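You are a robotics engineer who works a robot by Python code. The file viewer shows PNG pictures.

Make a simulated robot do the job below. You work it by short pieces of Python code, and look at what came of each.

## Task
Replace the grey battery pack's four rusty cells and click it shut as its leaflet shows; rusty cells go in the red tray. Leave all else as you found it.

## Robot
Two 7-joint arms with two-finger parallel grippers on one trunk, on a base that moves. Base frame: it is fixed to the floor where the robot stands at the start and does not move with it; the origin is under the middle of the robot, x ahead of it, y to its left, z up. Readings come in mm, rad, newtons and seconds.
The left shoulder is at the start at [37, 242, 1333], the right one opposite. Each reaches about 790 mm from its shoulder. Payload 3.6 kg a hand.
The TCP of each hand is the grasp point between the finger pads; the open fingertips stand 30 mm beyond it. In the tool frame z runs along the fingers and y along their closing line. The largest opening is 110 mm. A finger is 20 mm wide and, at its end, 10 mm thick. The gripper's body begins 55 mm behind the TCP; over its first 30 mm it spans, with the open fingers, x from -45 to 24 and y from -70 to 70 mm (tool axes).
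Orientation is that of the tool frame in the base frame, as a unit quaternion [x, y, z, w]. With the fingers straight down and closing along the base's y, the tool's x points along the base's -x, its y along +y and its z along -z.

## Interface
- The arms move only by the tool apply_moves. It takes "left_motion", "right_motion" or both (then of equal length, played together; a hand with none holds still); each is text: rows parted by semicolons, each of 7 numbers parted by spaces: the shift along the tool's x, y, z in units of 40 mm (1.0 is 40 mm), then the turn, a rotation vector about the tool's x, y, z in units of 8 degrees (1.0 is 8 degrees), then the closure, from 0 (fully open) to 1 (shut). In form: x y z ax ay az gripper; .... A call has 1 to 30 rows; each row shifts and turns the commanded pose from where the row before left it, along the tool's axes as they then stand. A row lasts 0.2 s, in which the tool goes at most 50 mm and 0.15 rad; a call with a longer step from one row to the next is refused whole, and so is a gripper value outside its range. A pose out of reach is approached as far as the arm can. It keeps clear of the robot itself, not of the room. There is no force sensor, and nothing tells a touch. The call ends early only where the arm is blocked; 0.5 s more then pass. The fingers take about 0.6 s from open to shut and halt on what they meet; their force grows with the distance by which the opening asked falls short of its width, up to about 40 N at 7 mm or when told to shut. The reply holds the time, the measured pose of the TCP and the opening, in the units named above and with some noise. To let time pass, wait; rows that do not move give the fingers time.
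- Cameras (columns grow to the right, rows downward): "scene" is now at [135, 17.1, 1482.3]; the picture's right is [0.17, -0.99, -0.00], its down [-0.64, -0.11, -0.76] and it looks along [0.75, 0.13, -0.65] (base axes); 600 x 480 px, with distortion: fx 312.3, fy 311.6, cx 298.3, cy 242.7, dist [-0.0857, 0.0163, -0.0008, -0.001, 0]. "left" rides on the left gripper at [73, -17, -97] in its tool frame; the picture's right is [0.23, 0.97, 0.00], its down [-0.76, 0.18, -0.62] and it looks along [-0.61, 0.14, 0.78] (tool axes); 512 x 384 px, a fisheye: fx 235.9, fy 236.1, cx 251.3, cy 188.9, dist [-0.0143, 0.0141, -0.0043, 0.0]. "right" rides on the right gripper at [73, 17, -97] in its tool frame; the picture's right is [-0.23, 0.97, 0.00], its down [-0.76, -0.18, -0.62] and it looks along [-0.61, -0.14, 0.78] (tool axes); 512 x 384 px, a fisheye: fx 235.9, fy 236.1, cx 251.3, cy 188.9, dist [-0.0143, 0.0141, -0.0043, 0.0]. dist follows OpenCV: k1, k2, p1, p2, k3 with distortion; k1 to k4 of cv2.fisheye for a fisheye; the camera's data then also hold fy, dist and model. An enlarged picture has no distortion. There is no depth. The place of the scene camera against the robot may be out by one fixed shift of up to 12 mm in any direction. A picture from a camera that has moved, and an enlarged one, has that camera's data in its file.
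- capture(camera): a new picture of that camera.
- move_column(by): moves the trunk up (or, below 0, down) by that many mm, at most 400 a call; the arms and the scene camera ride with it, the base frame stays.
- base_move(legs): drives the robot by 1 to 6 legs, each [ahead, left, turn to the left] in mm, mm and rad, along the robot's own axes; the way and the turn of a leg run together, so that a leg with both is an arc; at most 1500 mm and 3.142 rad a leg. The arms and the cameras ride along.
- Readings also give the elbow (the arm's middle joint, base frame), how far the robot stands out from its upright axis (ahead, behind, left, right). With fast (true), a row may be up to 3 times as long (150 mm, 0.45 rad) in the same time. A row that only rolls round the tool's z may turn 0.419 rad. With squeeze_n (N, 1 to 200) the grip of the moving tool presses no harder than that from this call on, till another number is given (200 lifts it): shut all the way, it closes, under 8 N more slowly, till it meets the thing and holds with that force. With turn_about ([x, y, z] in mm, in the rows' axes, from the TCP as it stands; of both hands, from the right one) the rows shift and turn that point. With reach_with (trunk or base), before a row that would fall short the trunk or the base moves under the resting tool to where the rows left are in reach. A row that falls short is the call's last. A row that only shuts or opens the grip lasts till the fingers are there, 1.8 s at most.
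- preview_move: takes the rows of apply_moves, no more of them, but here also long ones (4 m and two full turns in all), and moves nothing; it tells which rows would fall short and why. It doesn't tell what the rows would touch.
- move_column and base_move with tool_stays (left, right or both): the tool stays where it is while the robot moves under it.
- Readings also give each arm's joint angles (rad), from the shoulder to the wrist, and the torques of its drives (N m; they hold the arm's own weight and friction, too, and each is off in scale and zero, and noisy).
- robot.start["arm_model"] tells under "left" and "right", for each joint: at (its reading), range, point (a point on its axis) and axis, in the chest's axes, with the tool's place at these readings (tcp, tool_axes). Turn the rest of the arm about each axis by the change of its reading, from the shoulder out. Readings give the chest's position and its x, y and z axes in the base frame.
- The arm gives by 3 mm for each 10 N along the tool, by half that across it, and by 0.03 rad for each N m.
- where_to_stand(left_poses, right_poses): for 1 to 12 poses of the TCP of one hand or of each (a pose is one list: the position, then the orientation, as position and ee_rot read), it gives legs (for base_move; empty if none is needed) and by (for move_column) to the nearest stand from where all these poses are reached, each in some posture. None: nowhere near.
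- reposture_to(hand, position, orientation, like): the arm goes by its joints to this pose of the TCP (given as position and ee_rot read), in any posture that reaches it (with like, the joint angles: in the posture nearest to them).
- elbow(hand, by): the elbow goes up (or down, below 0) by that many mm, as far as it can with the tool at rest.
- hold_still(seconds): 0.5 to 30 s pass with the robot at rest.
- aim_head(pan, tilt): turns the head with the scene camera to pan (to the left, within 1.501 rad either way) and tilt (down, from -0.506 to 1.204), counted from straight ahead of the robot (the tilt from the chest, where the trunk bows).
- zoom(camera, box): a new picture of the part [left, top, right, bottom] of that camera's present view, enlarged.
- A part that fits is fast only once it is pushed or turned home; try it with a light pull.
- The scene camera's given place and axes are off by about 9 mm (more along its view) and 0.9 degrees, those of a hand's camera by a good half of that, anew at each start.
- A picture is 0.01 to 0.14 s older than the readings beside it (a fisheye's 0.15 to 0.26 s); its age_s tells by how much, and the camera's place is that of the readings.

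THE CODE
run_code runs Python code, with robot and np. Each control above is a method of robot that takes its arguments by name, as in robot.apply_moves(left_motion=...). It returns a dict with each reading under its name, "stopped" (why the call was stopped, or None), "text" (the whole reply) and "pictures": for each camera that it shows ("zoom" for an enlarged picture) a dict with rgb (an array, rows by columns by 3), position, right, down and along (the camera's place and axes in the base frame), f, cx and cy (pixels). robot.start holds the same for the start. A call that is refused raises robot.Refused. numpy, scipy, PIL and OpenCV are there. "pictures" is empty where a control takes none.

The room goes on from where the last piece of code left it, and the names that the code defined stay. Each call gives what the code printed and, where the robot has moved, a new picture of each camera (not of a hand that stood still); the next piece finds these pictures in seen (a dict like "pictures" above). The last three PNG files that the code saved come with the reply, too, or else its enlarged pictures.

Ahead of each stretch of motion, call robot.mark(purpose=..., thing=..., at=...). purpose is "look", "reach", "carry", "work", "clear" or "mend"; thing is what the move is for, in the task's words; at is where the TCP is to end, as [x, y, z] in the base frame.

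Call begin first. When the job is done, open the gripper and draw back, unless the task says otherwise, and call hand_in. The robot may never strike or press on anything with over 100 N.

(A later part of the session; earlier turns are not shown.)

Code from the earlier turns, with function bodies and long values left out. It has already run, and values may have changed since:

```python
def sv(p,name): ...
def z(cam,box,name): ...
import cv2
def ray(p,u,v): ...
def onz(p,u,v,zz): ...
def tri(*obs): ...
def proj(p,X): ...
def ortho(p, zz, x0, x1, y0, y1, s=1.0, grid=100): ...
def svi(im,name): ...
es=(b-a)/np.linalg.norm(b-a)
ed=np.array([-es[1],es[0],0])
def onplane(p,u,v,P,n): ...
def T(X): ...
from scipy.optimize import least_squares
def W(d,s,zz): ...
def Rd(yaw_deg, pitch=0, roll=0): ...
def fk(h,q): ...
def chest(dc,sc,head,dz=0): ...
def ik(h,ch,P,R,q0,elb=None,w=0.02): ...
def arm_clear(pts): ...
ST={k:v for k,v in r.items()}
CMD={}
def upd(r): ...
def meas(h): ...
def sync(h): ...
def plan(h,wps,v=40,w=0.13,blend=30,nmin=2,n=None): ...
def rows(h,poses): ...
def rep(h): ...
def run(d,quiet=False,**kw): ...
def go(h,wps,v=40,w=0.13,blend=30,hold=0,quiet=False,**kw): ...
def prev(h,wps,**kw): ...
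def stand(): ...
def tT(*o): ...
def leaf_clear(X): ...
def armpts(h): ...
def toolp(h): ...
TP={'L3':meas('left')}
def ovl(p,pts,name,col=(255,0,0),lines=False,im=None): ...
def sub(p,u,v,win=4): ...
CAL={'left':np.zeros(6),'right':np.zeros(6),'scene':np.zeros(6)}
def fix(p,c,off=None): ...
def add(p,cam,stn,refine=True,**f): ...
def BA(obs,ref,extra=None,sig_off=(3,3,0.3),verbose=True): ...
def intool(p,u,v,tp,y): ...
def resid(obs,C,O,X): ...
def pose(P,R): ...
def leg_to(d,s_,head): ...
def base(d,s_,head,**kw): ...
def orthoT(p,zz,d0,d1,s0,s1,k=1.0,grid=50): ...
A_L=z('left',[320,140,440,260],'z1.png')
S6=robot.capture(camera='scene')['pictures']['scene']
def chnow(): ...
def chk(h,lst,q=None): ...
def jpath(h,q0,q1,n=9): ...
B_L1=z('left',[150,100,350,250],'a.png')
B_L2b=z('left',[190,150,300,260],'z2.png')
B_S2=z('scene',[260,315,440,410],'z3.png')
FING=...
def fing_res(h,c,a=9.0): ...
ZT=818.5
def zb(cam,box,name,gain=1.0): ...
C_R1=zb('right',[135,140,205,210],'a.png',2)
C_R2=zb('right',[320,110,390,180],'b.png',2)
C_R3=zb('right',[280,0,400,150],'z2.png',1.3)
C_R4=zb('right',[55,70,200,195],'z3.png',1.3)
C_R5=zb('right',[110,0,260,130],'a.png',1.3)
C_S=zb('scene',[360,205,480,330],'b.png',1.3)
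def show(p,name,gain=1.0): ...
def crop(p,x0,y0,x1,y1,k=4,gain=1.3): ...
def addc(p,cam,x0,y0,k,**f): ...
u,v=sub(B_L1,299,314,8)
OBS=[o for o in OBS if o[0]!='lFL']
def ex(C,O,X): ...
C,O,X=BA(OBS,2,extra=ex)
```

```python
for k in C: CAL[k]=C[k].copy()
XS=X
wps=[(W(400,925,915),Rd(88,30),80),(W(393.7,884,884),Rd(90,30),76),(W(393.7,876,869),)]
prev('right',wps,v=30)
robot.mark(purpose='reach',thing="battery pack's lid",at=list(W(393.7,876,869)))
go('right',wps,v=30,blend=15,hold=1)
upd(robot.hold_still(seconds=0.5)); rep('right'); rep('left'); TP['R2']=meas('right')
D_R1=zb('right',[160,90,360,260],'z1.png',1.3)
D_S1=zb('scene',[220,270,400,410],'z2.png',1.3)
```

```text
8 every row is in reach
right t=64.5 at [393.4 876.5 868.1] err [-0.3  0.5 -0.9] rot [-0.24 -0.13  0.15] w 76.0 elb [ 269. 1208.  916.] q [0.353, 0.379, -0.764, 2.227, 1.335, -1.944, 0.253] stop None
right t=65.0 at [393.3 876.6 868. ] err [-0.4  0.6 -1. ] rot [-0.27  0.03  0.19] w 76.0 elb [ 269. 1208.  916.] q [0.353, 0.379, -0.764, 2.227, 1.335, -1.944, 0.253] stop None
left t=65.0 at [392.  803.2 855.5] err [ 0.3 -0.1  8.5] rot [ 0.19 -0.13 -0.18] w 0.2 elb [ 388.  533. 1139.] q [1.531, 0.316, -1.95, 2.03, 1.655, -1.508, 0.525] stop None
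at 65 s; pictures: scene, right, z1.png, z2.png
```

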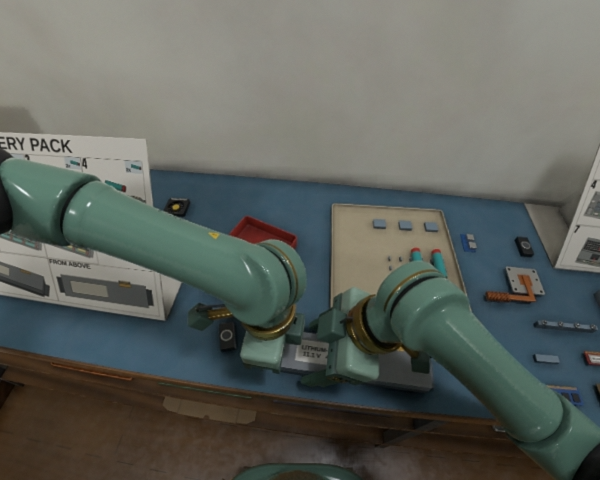

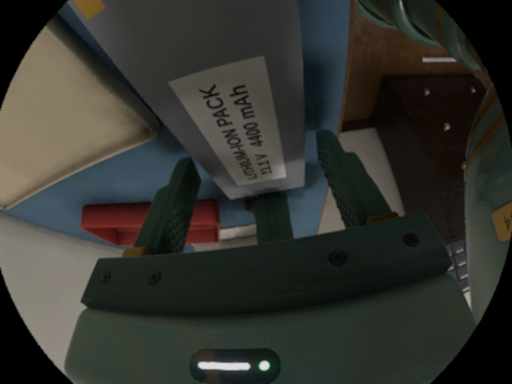

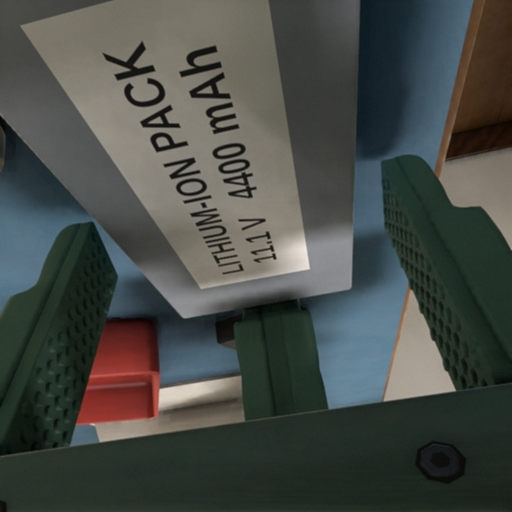

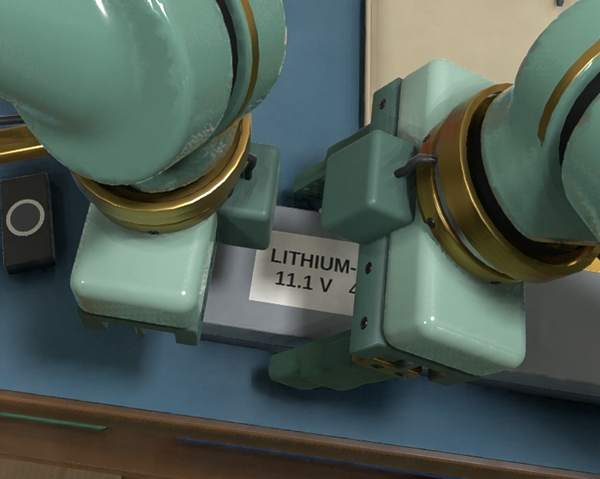

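```python
qq=fix(D_R1,CAL['right'])
for zz in (847,848.7,850.5):
    print(zz,[T(onz(qq,*sub(D_R1,*uv),zz)).round(1) for uv in ((183,319),(352,289),(21,25),(201,289),(309,269))],T(onz(qq,359,5,zz)).round(1),T(onz(qq,3,117,zz)).round(1))
P_,R_=TP['R2']; print([T(P_+R_@np.array([x,0,30])).round(1) for x in (10,-10)])
ovl(qq,[P_+R_@np.array([x,y,30]) for x in (9.6,-9.6) for y in (38,-38)],'z1.png');
```

```text
847 [array([423.7, 813.1, 847. ]), array([363.6, 813.5, 847. ]), array([411.7, 937.9, 847. ]), array([411.4, 836.2, 847. ]), array([376.6, 835.9, 847. ])] [364. 927. 847.] [424.  922.6 847. ]
848.7 [array([422.5, 817.5, 848.7]), array([364. , 818. , 848.7]), array([410.8, 939.1, 848.7]), array([410.6, 840.1, 848.7]), array([376.7, 839.7, 848.7])] [364.4 928.5 848.7] [422.9 924.3 848.7]
850.5 [array([421.3, 822.2, 850.5]), array([364.4, 822.7, 850.5]), array([409.9, 940.4, 850.5]), array([409.7, 844.1, 850.5]), array([376.8, 843.8, 850.5])] [364.8 930.2 850.5] [421.7 926.  850.5]
[array([393.2, 870.4, 837. ]), array([393.2, 853. , 846.9])]
at 65 s; pictures: z1.png
```

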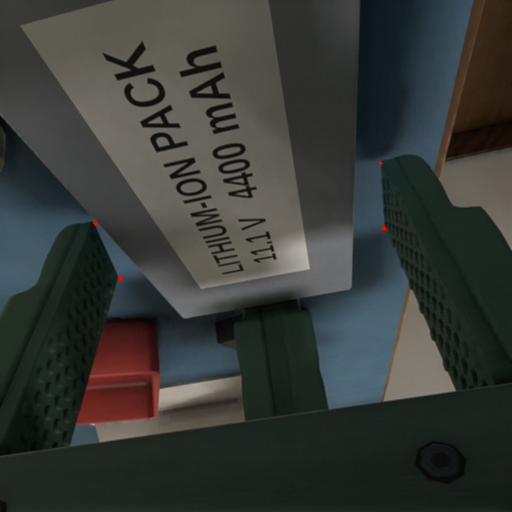

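```python
p_,R_,g=CMD['right']
run({'right':[(p_,R_,0.)]},squeeze_n=40)
print(ST['right_joint torques']); LIDG=meas('right')
robot.mark(purpose='work',thing="battery pack's lid",at=list(W(393.7,876,890)))
go('right',[(W(393.7,876,877),)],v=3,hold=1); rep('left')
print(ST['right_joint torques'],ST['left_joint torques'])
upd(robot.hold_still(seconds=0.5))
D_S2=zb('scene',[260,330,450,410],'z2.png',1.5)
```

```text
right t=66.0 at [393.4 876.6 868. ] err [-0.3  0.6 -1. ] rot [-0.1  -0.01 -0.17] w 59.2 elb [ 269. 1208.  916.] q [0.351, 0.379, -0.764, 2.229, 1.332, -1.944, 0.255] stop None
[8.14, -0.77, -0.15, 3.7, 0.4, 0.09, -0.01]
right t=67.3 at [393.6 875.3 876.9] err [-0.1 -0.7 -0.1] rot [-0.1  -0.01 -0.17] w 59.2 elb [ 276. 1204.  919.] q [0.372, 0.382, -0.768, 2.246, 1.36, -1.967, 0.291] stop None
left t=67.3 at [392.  803.4 855.5] err [0.3 0.1 8.5] rot [ 0.19 -0.13 -0.18] w 0.2 elb [ 388.  533. 1139.] q [1.531, 0.316, -1.95, 2.03, 1.655, -1.508, 0.525] stop None
[8.77, -0.11, 0.77, 3.34, 0.17, 0.21, -0.15] [8.36, -1.52, 1.26, 0.06, -0.05, 0.77, 0.08]
at 68 s; pictures: scene, right, z2.png
```

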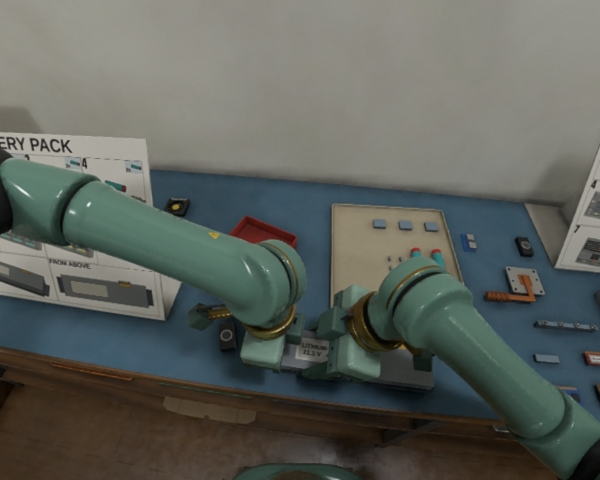

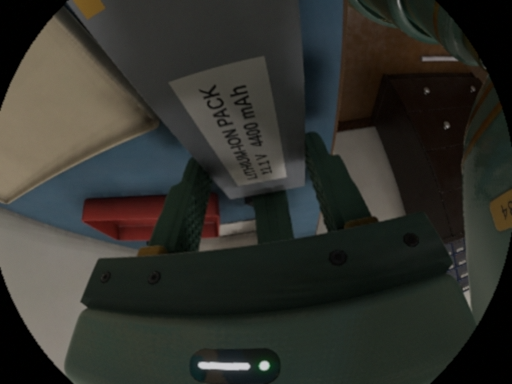

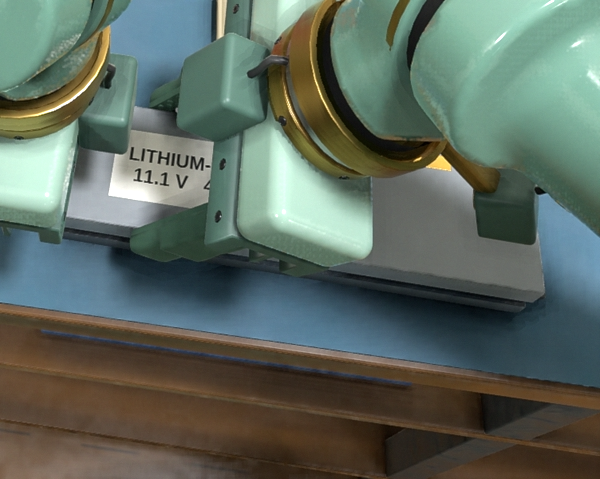

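```python
E_S=zb('scene',[320,195,420,345],'z2.png',1.2)
qs_=fix(E_S,CAL['scene'])
svi(np.hstack([orthoT(qs_,ZT+8,430,780,850,1050,2.2,grid=20),orthoT(fix(S6,CAL['scene']),ZT+8,430,780,950,1160,2.2,grid=20)]),'z1.png')
E_R=zb('right',[60,60,180,190],'z3.png',1.3)
```

```text
at 68 s; pictures: z2.png, z1.png, z3.png
```

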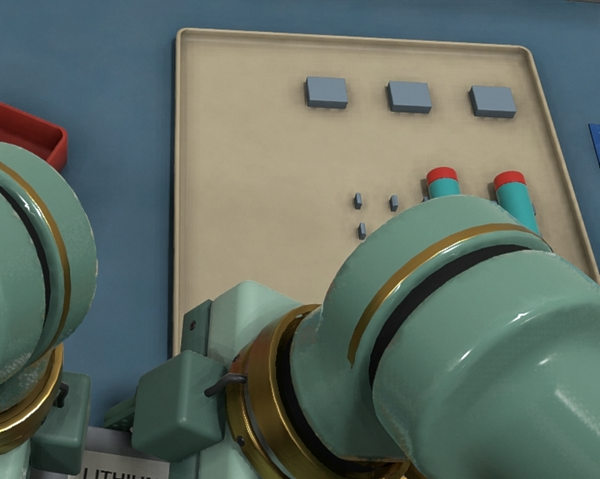

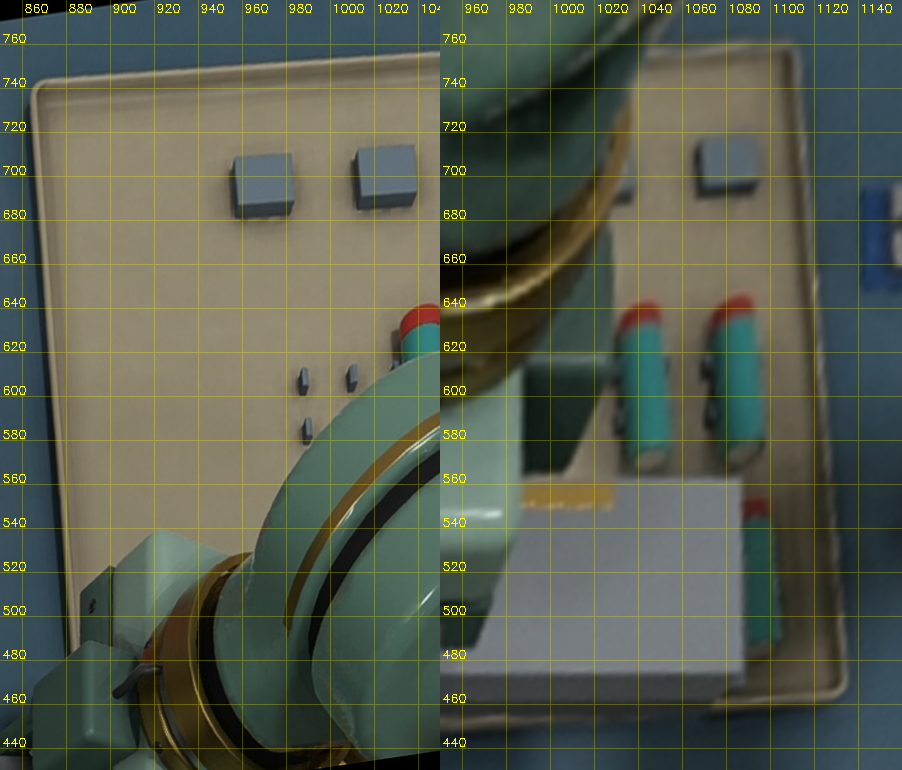

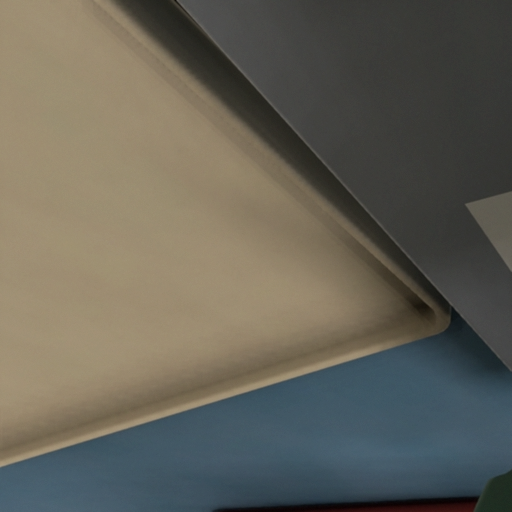

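```python
qe=fix(E_R,CAL['right']); qb=fix(B_S2,CAL['scene']); qc3=fix(C_R3,CAL['right'])
print('rim corner',tT((qe,447,327),(qb,226,124)),tT((qc3,137,478),(qb,226,124)))
for zz in (826,829,832): print(zz,T(onz(qe,447,327,zz)),T(onz(qe,2,461,zz)),T(onz(qs_,177,30,zz)),T(onz(qb,226,124,zz)),T(onz(qb,598,150,zz)))
# stand 1's bottom corner gives the tray's floor
qa=fix(A_L,CAL['left']); o,d_=ray(qa,130+433/4-.5,160+203/4-.5); P=XS['s1NR']; t=((P-o)[:2]@d_[:2])/(d_[:2]@d_[:2]); print('floor',o+t*d_,P)
qr=fix(C_R4,CAL['right']); o,d_=ray(qr,80+290/3-.5,285+114/3-.5); P=XS['s3NL']; t=((P-o)[:2]@d_[:2])/(d_[:2]@d_[:2]); print('floor',o+t*d_,P)
qS=fix(C_S,CAL['scene']); o,d_=ray(qS,100+246/4-.5,40+211/4-.5); P=XS['s1NR']; t=((P-o)[:2]@d_[:2])/(d_[:2]@d_[:2]); print('floor',o+t*d_,P)
print('cell ends',[tT((qS,*a),(b_,*c)) for a,b_,c in (((295,272),qr,(376,244)),((381,278),qr,(263,172)),((235,435),fix(C_R5,CAL['right']),(471,383)))])
```

```text
rim corner (array([446.3, 885.1, 826.4]), [2.7, 2.7]) (array([445.2, 884.1, 826.4]), [1.7, 1.7])
826 [449.73 884.3  826.  ] [608.62 872.66 826.  ] [740.92 863.83 826.  ] [443.6  884.39 826.  ] [ 457.65 1073.29  826.  ]
829 [447.53 887.47 829.  ] [601.46 876.19 829.  ] [737.87 863.83 829.  ] [442.33 884.27 829.  ] [ 456.3  1072.03  829.  ]
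832 [445.34 890.63 832.  ] [594.3  879.72 832.  ] [734.81 863.83 832.  ] [441.07 884.14 832.  ] [ 454.96 1070.77  832.  ]
floor [1006.57 -651.33  822.53] [1006.61 -650.98  829.55]
floor [1045.06 -727.82  823.25] [1045.11 -727.89  829.63]
floor [1006.58 -650.71  822.94] [1006.61 -650.98  829.55]
cell ends [(array([ 568.8, 1044.6,  830.8]), [0.3, 0.3]), (array([ 570.9, 1086.3,  831.7]), [0.4, 0.4]), (array([ 476.2, 1009.3,  830.4]), [0.4, 0.4])]
at 68 s; pictures: none, as the robot has not moved
```

```python
LIDREST=(W(630,923,858),Rd(4.1,30))
robot.mark(purpose='carry',thing="battery pack's lid",at=list(LIDREST[0]))
wps=[(W(393.7,880,900),),(W(420,900,908),Rd(84,30)),(W(630,923,900),LIDREST[1]),(W(630,923,868),)]
prev('right',wps,v=30,blend=12)
go('right',wps,v=30,blend=12,hold=1)
upd(robot.hold_still(seconds=0.5)); rep('right'); print(ST['right_joint torques'])
F_S1=zb('scene',[270,320,445,410],'z1.png',1.3)
F_S2=zb('scene',[315,200,455,345],'z2.png',1.2)
```

```text
15 every row is in reach
right t=71.1 at [629.8 923.6 868.4] err [-0.2  0.6  0.4] rot [-0.21 -0.18  0.09] w 59.2 elb [ 337. 1120.  938.] q [0.613, 0.119, -0.592, 1.674, 0.675, -1.943, 1.286] stop None
right t=71.6 at [629.6 923.7 868.6] err [-0.4  0.7  0.6] rot [-0.24 -0.18  0.2 ] w 59.2 elb [ 337. 1120.  938.] q [0.611, 0.119, -0.59, 1.676, 0.675, -1.944, 1.285] stop None
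[14.39, -1.71, 0.46, 4.19, -0.22, -0.09, -0.1]
at 72 s; pictures: scene, right, z1.png, z2.png
```

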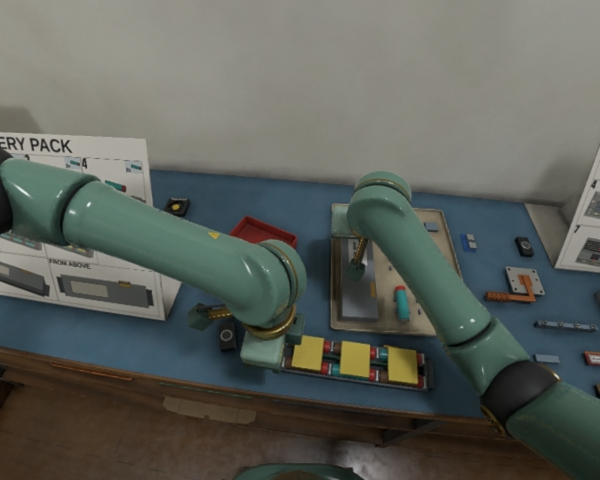

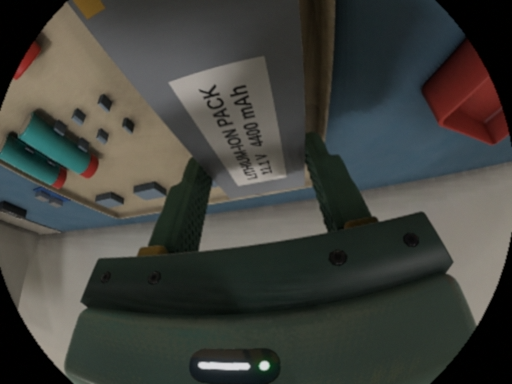

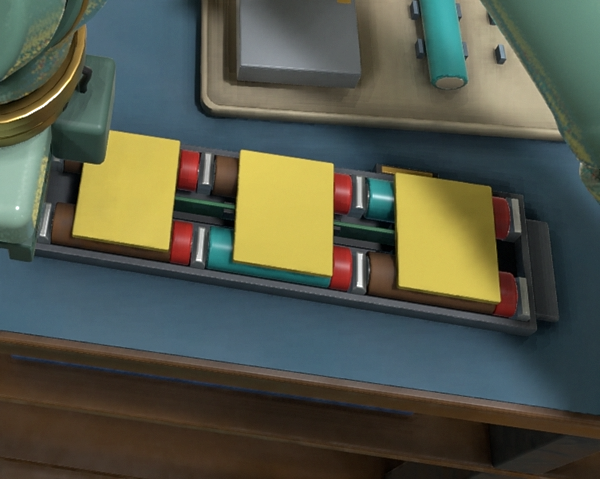

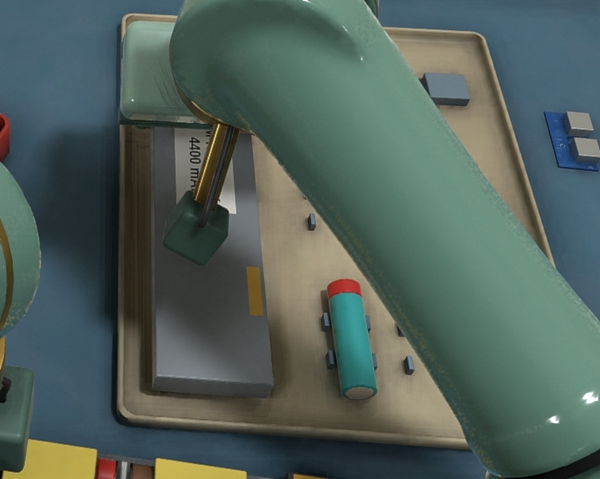

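```python
G1=zb('scene',[275,328,355,392],'z1.png',1.3)
G2=zb('scene',[325,332,405,396],'z2.png',1.3)
G3=zb('scene',[365,336,445,400],'z3.png',1.3)
go('right',[(W(630,922.5,857.5),)],v=5,hold=1); print(ST['right_joint torques']); LIDPUT=meas('right')
```

```text
right t=72.7 at [629.7 922.4 860.3] err [-0.3 -0.1  2.8] rot [-0.02 -0.02  0.15] w 59.2 elb [ 337. 1120.  936.] q [0.606, 0.126, -0.6, 1.656, 0.661, -1.906, 1.276] stop None
[11.33, -1.07, -0.47, 3.13, -0.2, 0.23, -0.16]
at 73 s; pictures: scene, right, z1.png, z2.png, z3.png
```

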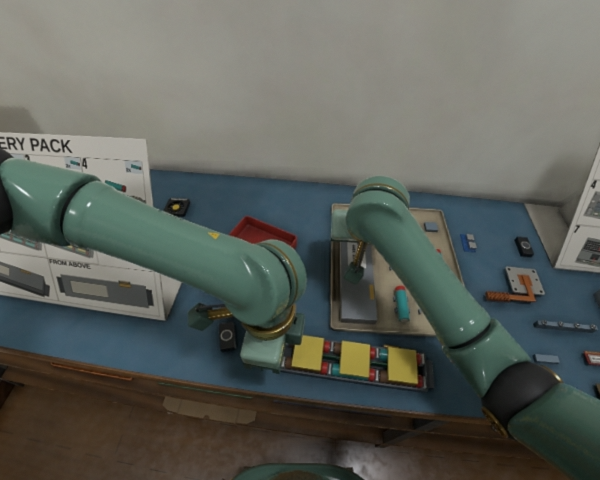

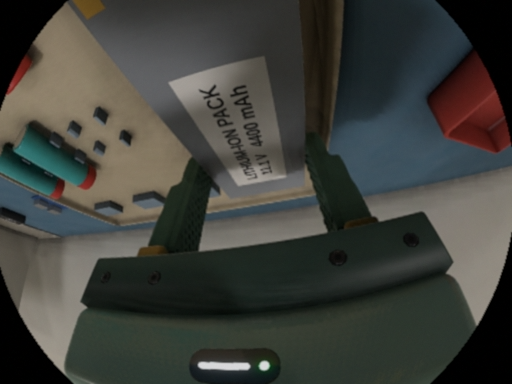

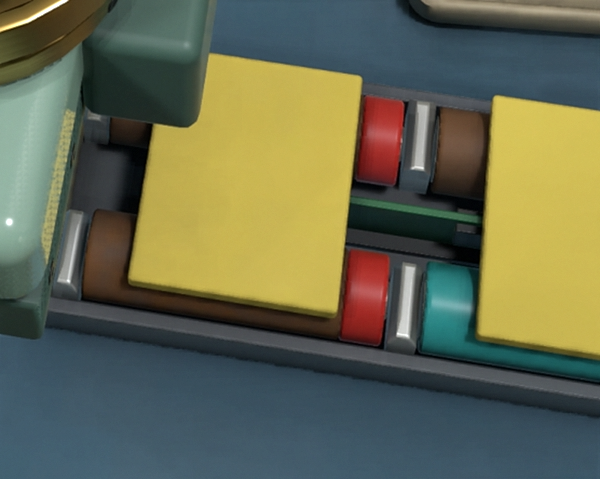

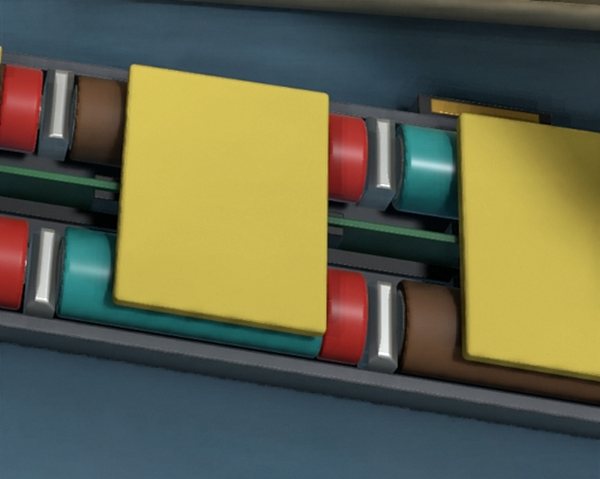

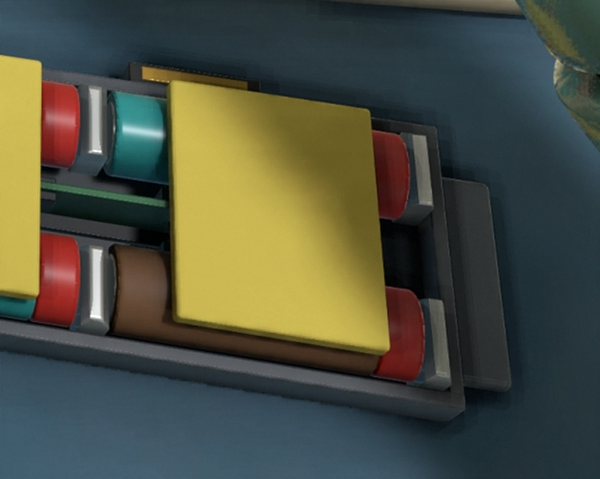

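```python
for nm,p,pts,zz in (('padL',G1,((130,281),(336,312),(362,76)),843),('padM',G2,((115,299),(326,331),(329,94),(132,66)),843),('padR',G3,((174,318),(388,349),(370,108),(169,81)),843)):
    print(nm,[T(onz(fix(p,CAL['scene']),*uv,zz)).round(1) for uv in pts])
robot.mark(purpose='clear',thing="battery pack's lid",at=list(W(625,923,895)))
p_,R_,g=CMD['right']
run({'right':[(p_+[0,0,2],R_,68.),(p_+[0,0,2.5],R_,68.)]},squeeze_n=200)
robot.mark(purpose='reach',thing='right pad',at=list(W(393,1005,870)))
wps=[(W(628,923,895),None,68),(W(500,975,920),Rd(45,15),66),(W(394,1010,905),Rd(90),64)]
prev('right',wps,v=40,blend=20)
go('right',wps,v=40,blend=20,hold=1)
upd(robot.hold_still(seconds=0.5)); rep('right'); TP['H1']=meas('right')
H_R1=zb('right',[170,50,340,220],'z1.png',1.3)
```

```text
padL [array([369.5, 832.2, 843. ]), array([369.7, 875.5, 843. ]), array([420.4, 876. , 843. ])]
padM [array([369.6, 904.9, 843. ]), array([369.7, 948.8, 843. ]), array([420.1, 949.2, 843. ]), array([420. , 905.4, 843. ])]
padR [array([368.9, 977.1, 843. ]), array([ 369.3, 1021.2,  843. ]), array([ 420.3, 1022. ,  843. ]), array([419.8, 977.6, 843. ])]
right t=73.6 at [629.2 922.1 859.6] err [-0.8 -0.4 -0.4] rot [-0.02 -0.02  0.15] w 68.1 elb [ 337. 1120.  936.] q [0.606, 0.124, -0.599, 1.66, 0.663, -1.908, 1.276] stop None
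15 every row is in reach
right t=77.1 at [ 393.2 1009.   905. ] err [-0.8 -1.   0. ] rot [-0.1   0.06  0.13] w 64.1 elb [ 359. 1285. 1012.] q [0.794, 0.733, -1.054, 2.407, 1.955, -2.456, 0.918] stop None
right t=77.6 at [ 393.4 1009.   905.2] err [-0.6 -1.   0.2] rot [ 0.03  0.25 -0.03] w 64.1 elb [ 365. 1287. 1017.] q [0.794, 0.733, -1.054, 2.405, 1.955, -2.456, 0.918] stop None
at 78 s; pictures: scene, right, z1.png
```

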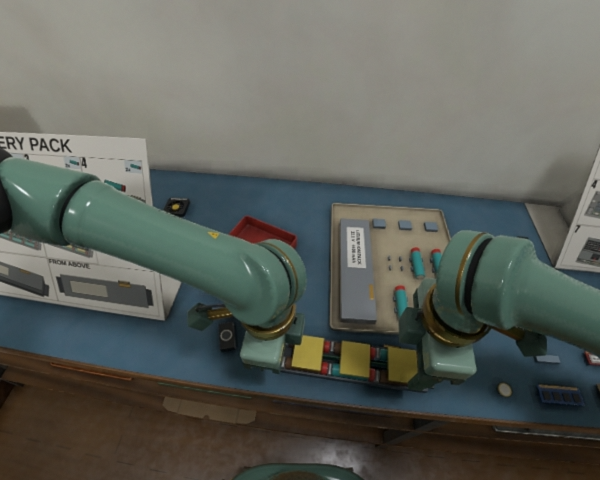

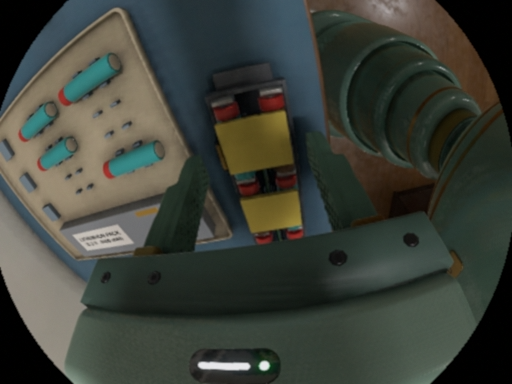

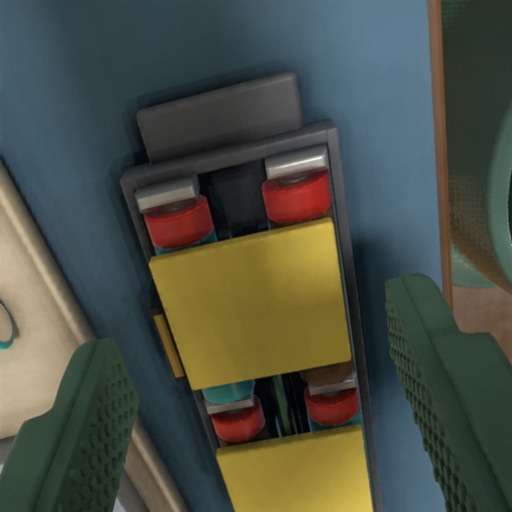

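```python
H_R2=zb('right',[203,60,298,150],'z1.png',1.5)
H_R3=zb('right',[222,155,307,240],'z2.png',1.6)
svi(crop(G3,20,60,280,380,3,1.4),'z3.png')
```

```text
at 78 s; pictures: z1.png, z2.png, z3.png
```

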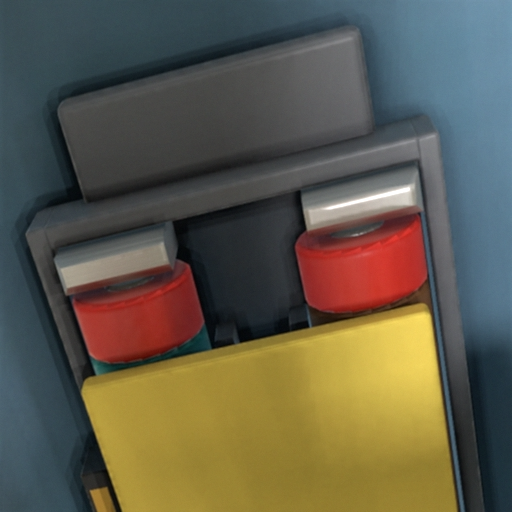

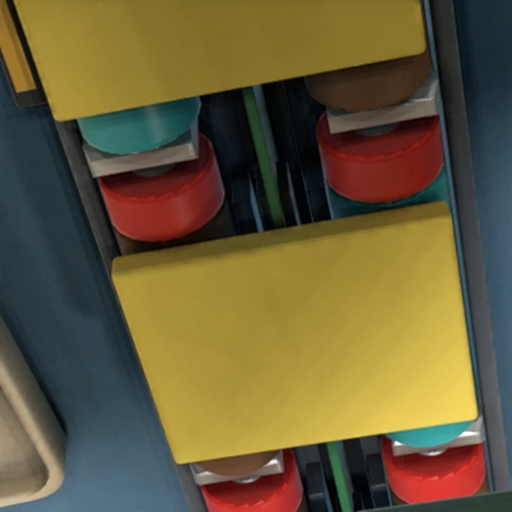

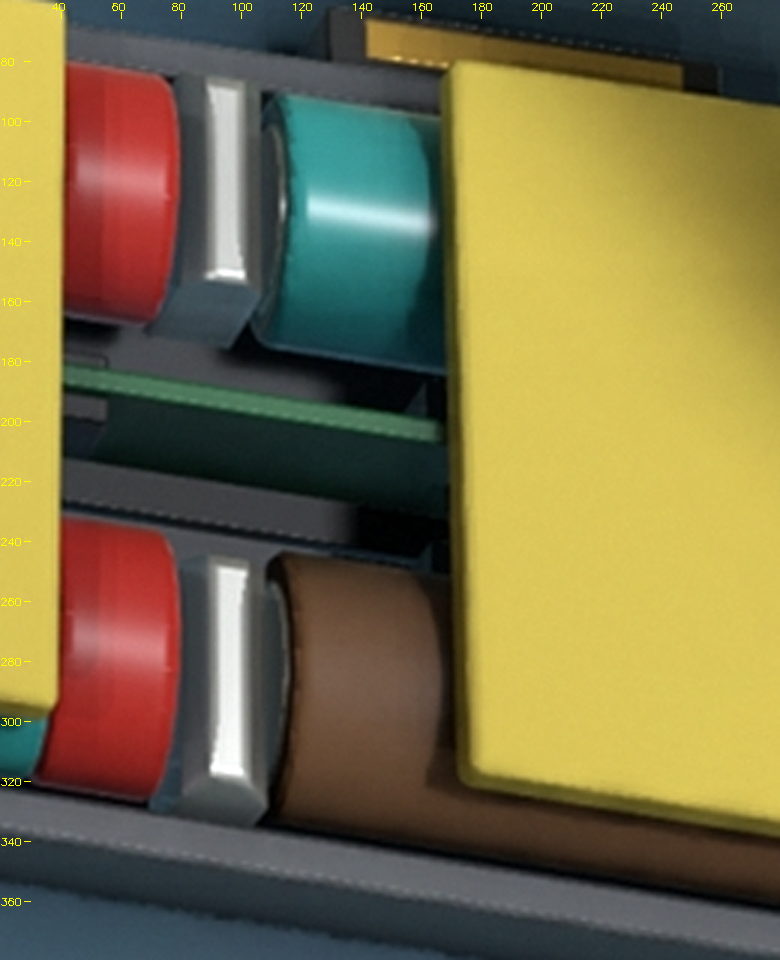

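```python
add(H_R2,'right',2,False,pRFR=(83,392),pRNR=(432,314),bFR=(26,235),bNR=(439,133))
add(H_R3,'right',2,False,pRFL=(56,122),pRNL=(426,53),pMFR=(112,275),pMNR=(451,215),pMFL=(177,464),pMNL=(478,421))
add(G3,'scene',2,False,pRNL=(174,318),pRNR=(388,349),pRFR=(370,108),pRFL=(169.5,80),bFR=(437,126),bNR=(466,403))
add(G2,'scene',2,False,pMNL=(115,299),pMNR=(326,331),pMFR=(329,94),pMFL=(132,66))
OBS=[o for o in OBS if not (o[0]=='lFR' and o[1] is C_R2)]
C,O,X=BA(OBS,2,extra=ex); print(ex(C,O,X).round(1))
for k in C: CAL[k]=C[k].copy()
def F(p,cam): return fix(p,CAL[cam])
def lineplane(p,a,b):
    o,d1=ray(p,*a);_,d2=ray(p,*b);n=np.cross(d1,d2);return o,n/np.linalg.norm(n)
o,n=lineplane(F(G3,'scene'),(45,185.5),(165,203))
print('board',[T(onplane(F(H_R3,'right'),*uv,o,n)) for uv in ((250,90),(281,226))])
o,n=lineplane(F(G3,'scene'),(20,335.5),(279,369))
print('near wall top outer',[T(onplane(F(H_R3,'right'),*uv,o,n)) for uv in ((453,3),(506,470))])
def drop(p,uv,P):
    o,d_=ray(p,*uv);t=((P-o)[:2]@d_[:2])/(d_[:2]@d_[:2]);return T(o+t*d_)
print('pad bottom',drop(F(H_R3,'right'),(113,259),X['pMFR']),drop(F(H_R3,'right'),(446,202),X['pMNR']))
```

```text
rms 0.5 max 2.0 lNL
left [ 2.23 -1.52  5.56 -0.21  0.31  0.01] sd [0.69 0.68 0.63 0.26 0.25 0.19]
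right [-3.4  -0.44  2.58  0.32  0.09  0.01] sd [0.81 0.81 0.56 0.32 0.27 0.15]
scene [-4.96  0.84  3.68 -0.64 -0.4  -0.3 ] sd [3.7  3.38 2.53 0.33 0.38 0.29]
off {}
bFR [ 421.9 1042.3  830.7]
bNR [ 362.2 1042.2  831. ]
cFL [420.7 972.6 849.1]
cFR [ 421.4 1002.4  849.4]
cNL [414.4 972.7 849.4]
cNR [ 414.3 1001.9  848.3]
lFR [409.9 936.3 848.1]
lNL [376.5 835.7 853.1]
lNR [376.7 936.4 848.4]
pMFL [418.5 905.7 842.4]
pMFR [418.4 949.8 842.7]
pMNL [367.6 905.2 843. ]
pMNR [367.4 949.6 842.6]
pRFL [418.8 978.7 842.5]
pRFR [ 418.2 1022.9  844.1]
pRNL [367.6 978.1 842.4]
pRNR [ 367.4 1022.5  843.6]
s1FL [705.3 957.1 829.5]
s1FR [707.9 982.4 829.1]
s1NL [683.7 959.  829.3]
s1NR [686.4 983.8 829.1]
s2FL [ 709.8 1012.5  829.5]
s2FR [ 712.2 1038.   829.1]
s2NL [ 688.4 1014.2  829. ]
s2NR [ 690.8 1039.5  828.8]
s3FL [ 714.4 1068.1  829.5]
s3FR [ 717.  1093.6  828.9]
s3NL [ 692.7 1069.8  829.5]
s3NR [ 695.4 1095.1  829.2]
[-0.2 -1.1 -0.5 -0.   1.3  1.1  0.1 -0.2  1.4  0.1  1.   0.5 -0.8 -0.5
 -0.   0.5]
board [array([391.79, 976.76, 840.98]), array([392.04, 951.16, 839.92])]
near wall top outer [array([362.4 , 979.04, 832.83]), array([362.07, 867.56, 823.03])]
pad bottom [418.31 949.8  838.89] [367.54 949.63 839.39]
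at 78 s; pictures: none, as the robot has not moved
```

```python
STD={i:np.mean([X['s%d%s'%(i,c)] for c in ('FL','FR','NL','NR')],0) for i in (1,2,3)}
print({i:T(v) for i,v in STD.items()})
for i in (1,3):
    prev('right',[(W(393,1000.5,867.5),),(W(393,1000.5,890),),(STD[i]+[0,0,60],),(STD[i]+[0,0,28],)])
robot.mark(purpose='reach',thing='right pad',at=list(W(393,1000.5,867.5)))
go('right',[(W(393.3,1001,880),None,61),(W(393.3,1001,867.5),None,60)],v=15,blend=8,hold=1)
def grip(h,wd,n=200,k=1):
    p_,R_,g=CMD[h]; return run({h:[(p_,R_,float(wd))]*k},squeeze_n=n)
grip('right',0,10); PADG={'R':meas('right')}
robot.mark(purpose='carry',thing='right pad',at=list(STD[3]+[0,0,28]))
go('right',[(W(393.3,1001,880),)],v=7,hold=1)
upd(robot.hold_still(seconds=0.5)); TP['H2']=meas('right')
H_R4=zb('right',[180,60,340,240],'z1.png',1.4)
```

```text
{1: array([695.82, 970.57, 829.26]), 2: array([ 700.33, 1026.04,  829.1 ]), 3: array([ 704.87, 1081.64,  829.25])}
11 every row is in reach
12 every row is in reach
right t=78.7 at [ 392.5 1000.3  867.3] err [-0.8 -0.7 -0.2] rot [-0.13  0.22 -0.03] w 60.5 elb [ 340. 1277.  987.] q [0.663, 0.681, -1.037, 2.33, 1.77, -2.412, 0.798] stop None
right t=79.9 at [ 392.6 1000.4  867.3] err [-0.7 -0.6 -0.2] rot [-0.03  0.16 -0.03] w 50.6 elb [ 332. 1278.  985.] q [0.646, 0.674, -1.021, 2.328, 1.77, -2.429, 0.799] stop None
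right t=81.0 at [ 392.7 1002.2  880.5] err [-0.6  1.2  0.5] rot [-0.03  0.16 -0.03] w 50.6 elb [ 346. 1275.  996.] q [0.702, 0.688, -1.044, 2.351, 1.833, -2.44, 0.85] stop None
at 81 s; pictures: scene, right, z1.png
```

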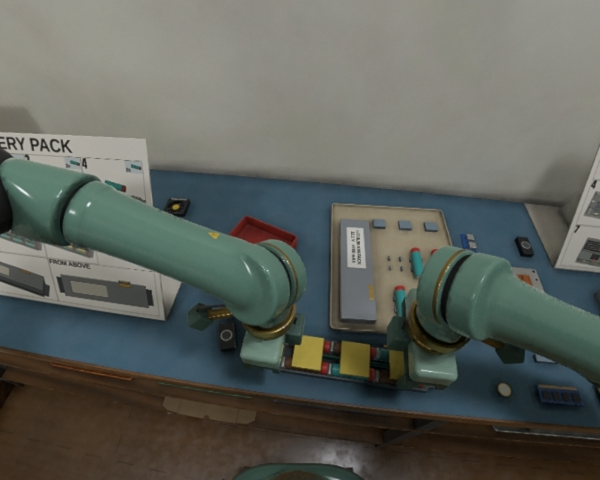

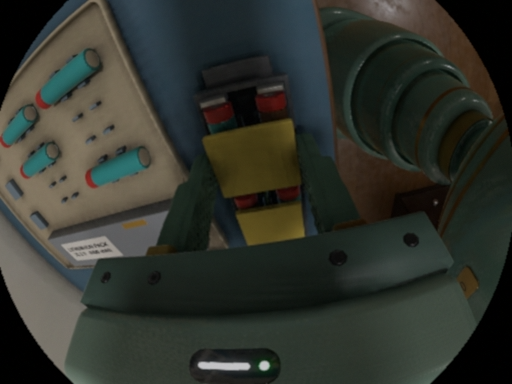

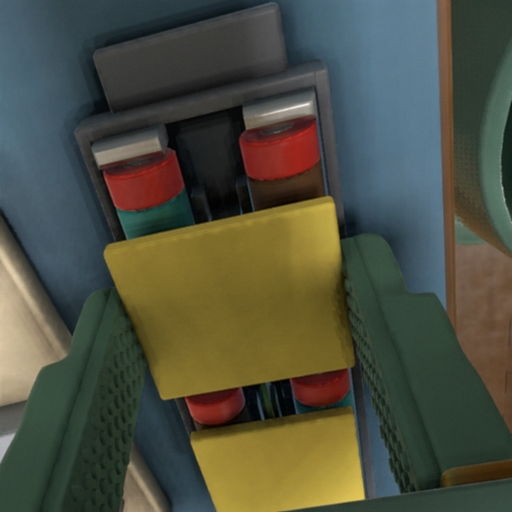

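```python
def err(h): return meas(h)[0]-CMD[h][0]
PADPUT={}
def pad_to_stand(k,i,off=(0,0)):
    P=STD[i]+W(off[0],off[1],0); zc=PADG[k][0][2]-839.5+829.3
    d0,s0,_=T(CMD['right'][0])
    go('right',[(W(d0+15,s0,897),),(P+W(-25,0,66),),(W(*T(P)[:2],zc+8),)],v=42,blend=25,hold=1)
    e=err('right')
    go('right',[(W(*T(P)[:2],zc)-e*[1,1,0],)],v=5,hold=1)
    PADPUT[k]=meas('right')
    robot.mark(purpose='clear',thing='pad',at=list(P+[0,0,60]))
    grip('right',59,200,2)
pad_to_stand('R',3)
I_R=zb('right',[180,60,340,240],'z1.png',1.4)
```

```text
right t=84.1 at [ 704.5 1081.7  865.5] err [-0.4  0.   0.4] rot [ 0.06  0.1  -0.03] w 50.6 elb [ 431. 1176. 1042.] q [1.037, 0.347, -0.579, 0.997, 1.389, -2.121, -0.447] stop None
right t=84.9 at [ 704.3 1081.5  857.7] err [-0.9 -0.1  0.6] rot [ 0.   -0.   -0.03] w 50.6 elb [ 433. 1174. 1036.] q [1.035, 0.342, -0.585, 0.976, 1.367, -2.087, -0.473] stop None
right t=85.7 at [ 703.9 1081.2  857.8] err [-1.3 -0.4  0.7] rot [ 0.   -0.   -0.03] w 58.6 elb [ 433. 1175. 1036.] q [1.033, 0.342, -0.585, 0.979, 1.367, -2.087, -0.471] stop None
at 86 s; pictures: scene, right, z1.png
```

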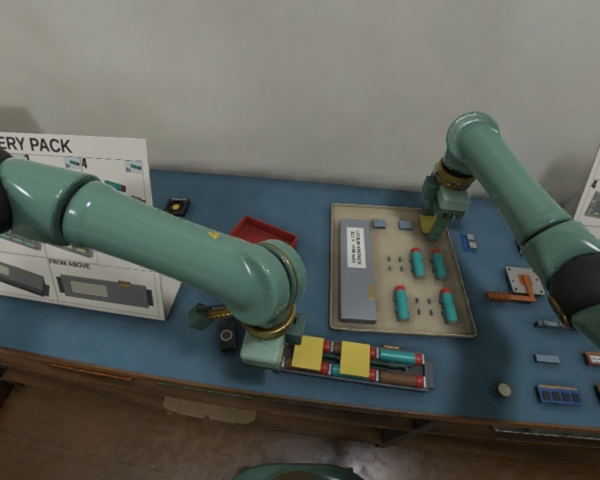

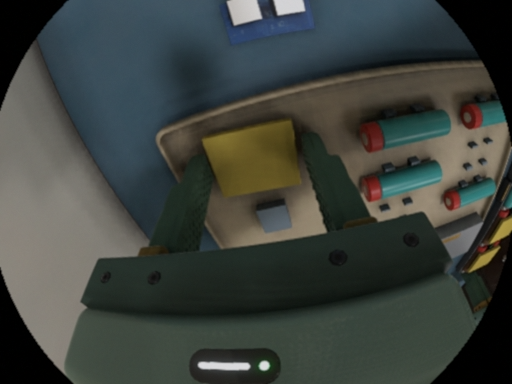

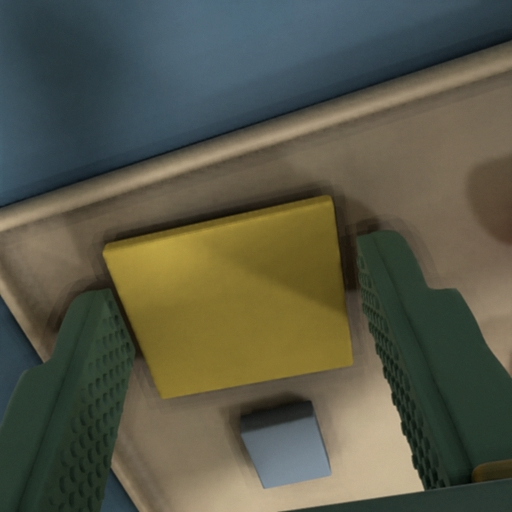

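```python
J_S=zb('scene',[365,336,445,400],'z2.png',1.3)
robot.mark(purpose='reach',thing='middle pad',at=list(W(393,927.6,867.5)))
d0,s0,_=T(CMD['right'][0])
go('right',[(W(d0-5,s0,893),None,60),(W(405,935,900),None,61),(W(393.4,928.3,885),None,61),(W(393.4,928.3,867.5),None,60)],v=40,blend=14,hold=2)
upd(robot.hold_still(seconds=0.5)); TP['J1']=meas('right'); rep('right')
J_R1=zb('right',[170,0,340,150],'z1.png',1.6)
J_R2=zb('right',[190,110,330,250],'z3.png',1.6)
```

```text
right t=88.6 at [393.1 929.3 867.4] err [-0.3  1.  -0.1] rot [-0.06 -0.1  -0.03] w 60.4 elb [ 376. 1208.  986.] q [0.813, 0.461, -1.204, 2.185, 1.798, -2.447, 0.963] stop None
right t=89.1 at [393.2 929.4 867.5] err [-0.2  1.1  0. ] rot [-0.06 -0.1  -0.03] w 60.4 elb [ 378. 1210.  984.] q [0.813, 0.461, -1.204, 2.185, 1.798, -2.447, 0.963] stop None
at 89 s; pictures: scene, right, z2.png, z1.png, z3.png
```

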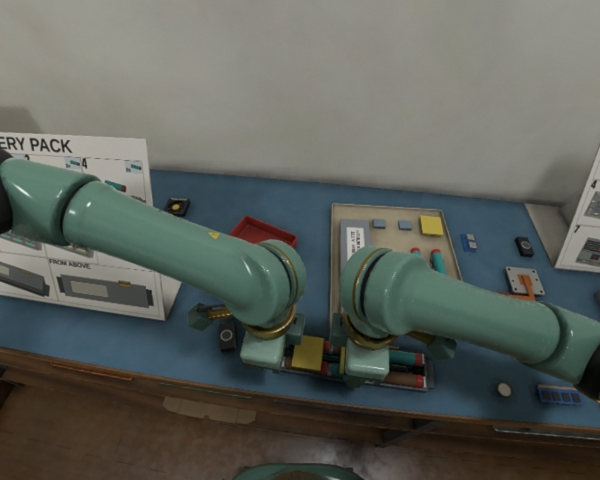

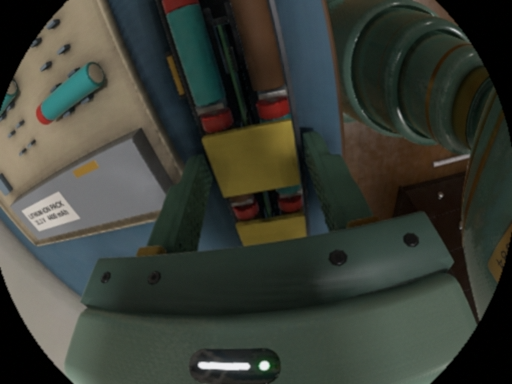

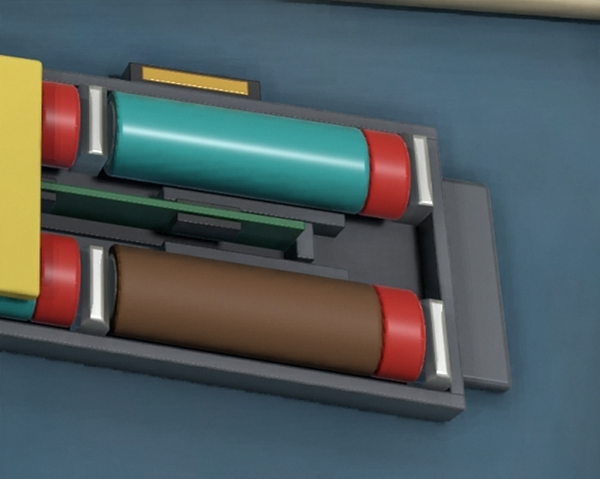

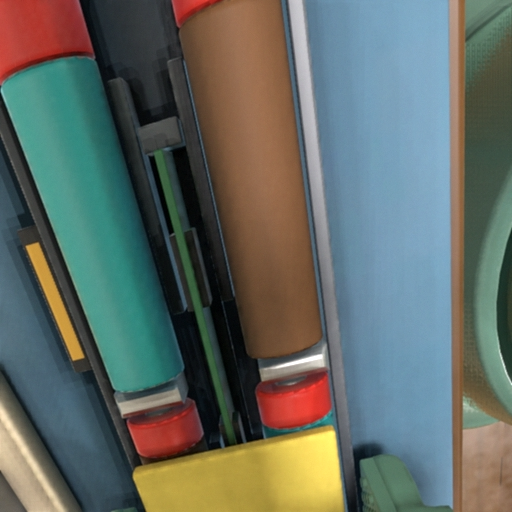

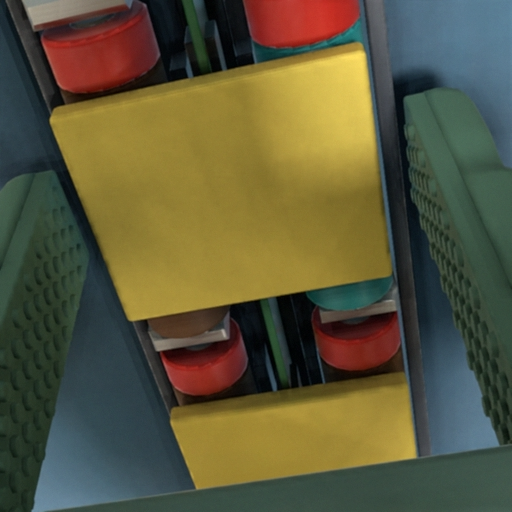

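```python
fs=F(J_S,'scene');fr=F(J_R1,'right')
print('board end',tT((fs,303,226),(fr,159,152)))
print('stop',tT((fs,313,224),(fr,138,128)),tT((fs,314,251),(fr,178,117)))
print('post near R-M far end',tT((fs,97,248),(fr,258,369)),tT((fs,96,318),(fr,325,354)))
print('post far',tT((fs,95,87),(fr,116,402)),tT((fs,96,153),(fr,179,389)))
def cyl(obs,d0,z0=830.5,r0=9):
    # obs: (pic,u,v) silhouette points; axis along s
    def f(x):
        e=[]
        for p,u,v in obs:
            o,d_=ray(p,u,v);n=np.cross(d_,es+ed*x[3]);n/=np.linalg.norm(n); e.append(abs((W(x[0],1000,x[1])-o)@n)-x[2])
        return np.r_[e,x[3]*10]
    r_=least_squares(f,[d0,z0,r0,0]);return r_.x,r_.fun.round(2)
print('RN',cyl([(fs,130,248),(fs,370,284),(fs,130,338),(fs,370,375),(fr,183,40),(fr,246,345),(fr,282,20),(fr,321,330)],376))
print('RF',cyl([(fs,130,94),(fs,355,127),(fs,130,178),(fs,355,215),(fr,3,95),(fr,110,378),(fr,97,65),(fr,181,365)],409))
print('ends',[T(onz(fs,*uv,839.5)).round(1) for uv in ((116,275),(423,315),(380,310),(114,122),(409,160))])
grip('right',0,10); PADG['M']=meas('right')
robot.mark(purpose='carry',thing='middle pad',at=list(STD[2]+[0,0,28]))
def pad_to_stand(k,i,off=(0,0)):
    P=STD[i]+W(off[0],off[1],0); zc=PADG[k][0][2]-839.5+829.3
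    d0,s0,_=T(CMD['right'][0])
    go('right',[(W(d0,s0,880),),(W(d0+25,s0+5,897),),(P+W(-25,0,66),),(W(*T(P)[:2],zc+8),)],v=42,blend=25,hold=1)
    e=err('right')
    go('right',[(W(*T(P)[:2],zc)-e*[1,1,0],)],v=5,hold=1)
    PADPUT[k]=meas('right')
    robot.mark(purpose='clear',thing='pad',at=list(P+[0,0,60]))
    grip('right',59,200,2)
pad_to_stand('M',2)
K_S=zb('scene',[315,330,395,394],'z2.png',1.3)
```

```text
board end (array([ 394.3, 1010. ,  831.4]), [0.3, 0.3])
stop (array([ 398.4, 1015.3,  821.3]), [0.2, 0.2]) (array([ 389.8, 1013.8,  827.9]), [1.0, 1.0])
post near R-M far end (array([383.9, 965. , 827.6]), [0.1, 0.1]) (array([367.8, 964.7, 829.5]), [0.9, 0.9])
post far (array([421.7, 965.1, 825.9]), [0.5, 0.5]) (array([404.8, 964.9, 827.9]), [0.2, 0.2])
RN (array([376.19, 825.51,   9.22,  -0.  ]), array([-0.09,  0.08,  0.08, -0.08, -0.14,  0.14,  0.01, -0.01, -0.02]))
RF (array([413.35, 818.6 ,   9.61,  -0.01]), array([-0.33, -0.03, -0.27,  0.13,  0.37, -0.  ,  0.21, -0.07, -0.08]))
ends [array([375.4, 966.6, 839.5]), array([ 376.8, 1031.7,  839.5]), array([ 376.5, 1022.7,  839.5]), array([408.7, 966.6, 839.5]), array([ 409.8, 1032. ,  839.5])]
right t=90.3 at [392.7 928.9 867.4] err [-0.7  0.6 -0.1] rot [-0.13 -0.19 -0.03] w 50.4 elb [ 378. 1207.  983.] q [0.815, 0.461, -1.208, 2.187, 1.796, -2.447, 0.967] stop None
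right t=92.9 at [ 700.6 1025.9  866.3] err [ 0.3 -0.2  1.1] rot [-0.1   0.06 -0.03] w 50.4 elb [ 437. 1151. 1042.] q [1.075, 0.265, -0.672, 0.976, 1.4, -2.103, -0.351] stop None
right t=93.9 at [ 699.4 1025.7  858.1] err [-0.6 -0.5  0.9] rot [ 0.03 -0.16 -0.03] w 50.4 elb [ 440. 1148. 1039.] q [1.066, 0.264, -0.677, 0.963, 1.375, -2.068, -0.374] stop None
right t=94.8 at [ 699.8 1026.   858.4] err [-0.2 -0.2  1.2] rot [-0.06 -0.1  -0.03] w 58.6 elb [ 440. 1148. 1039.] q [1.066, 0.264, -0.677, 0.962, 1.375, -2.068, -0.375] stop None
at 95 s; pictures: scene, right, z2.png
```

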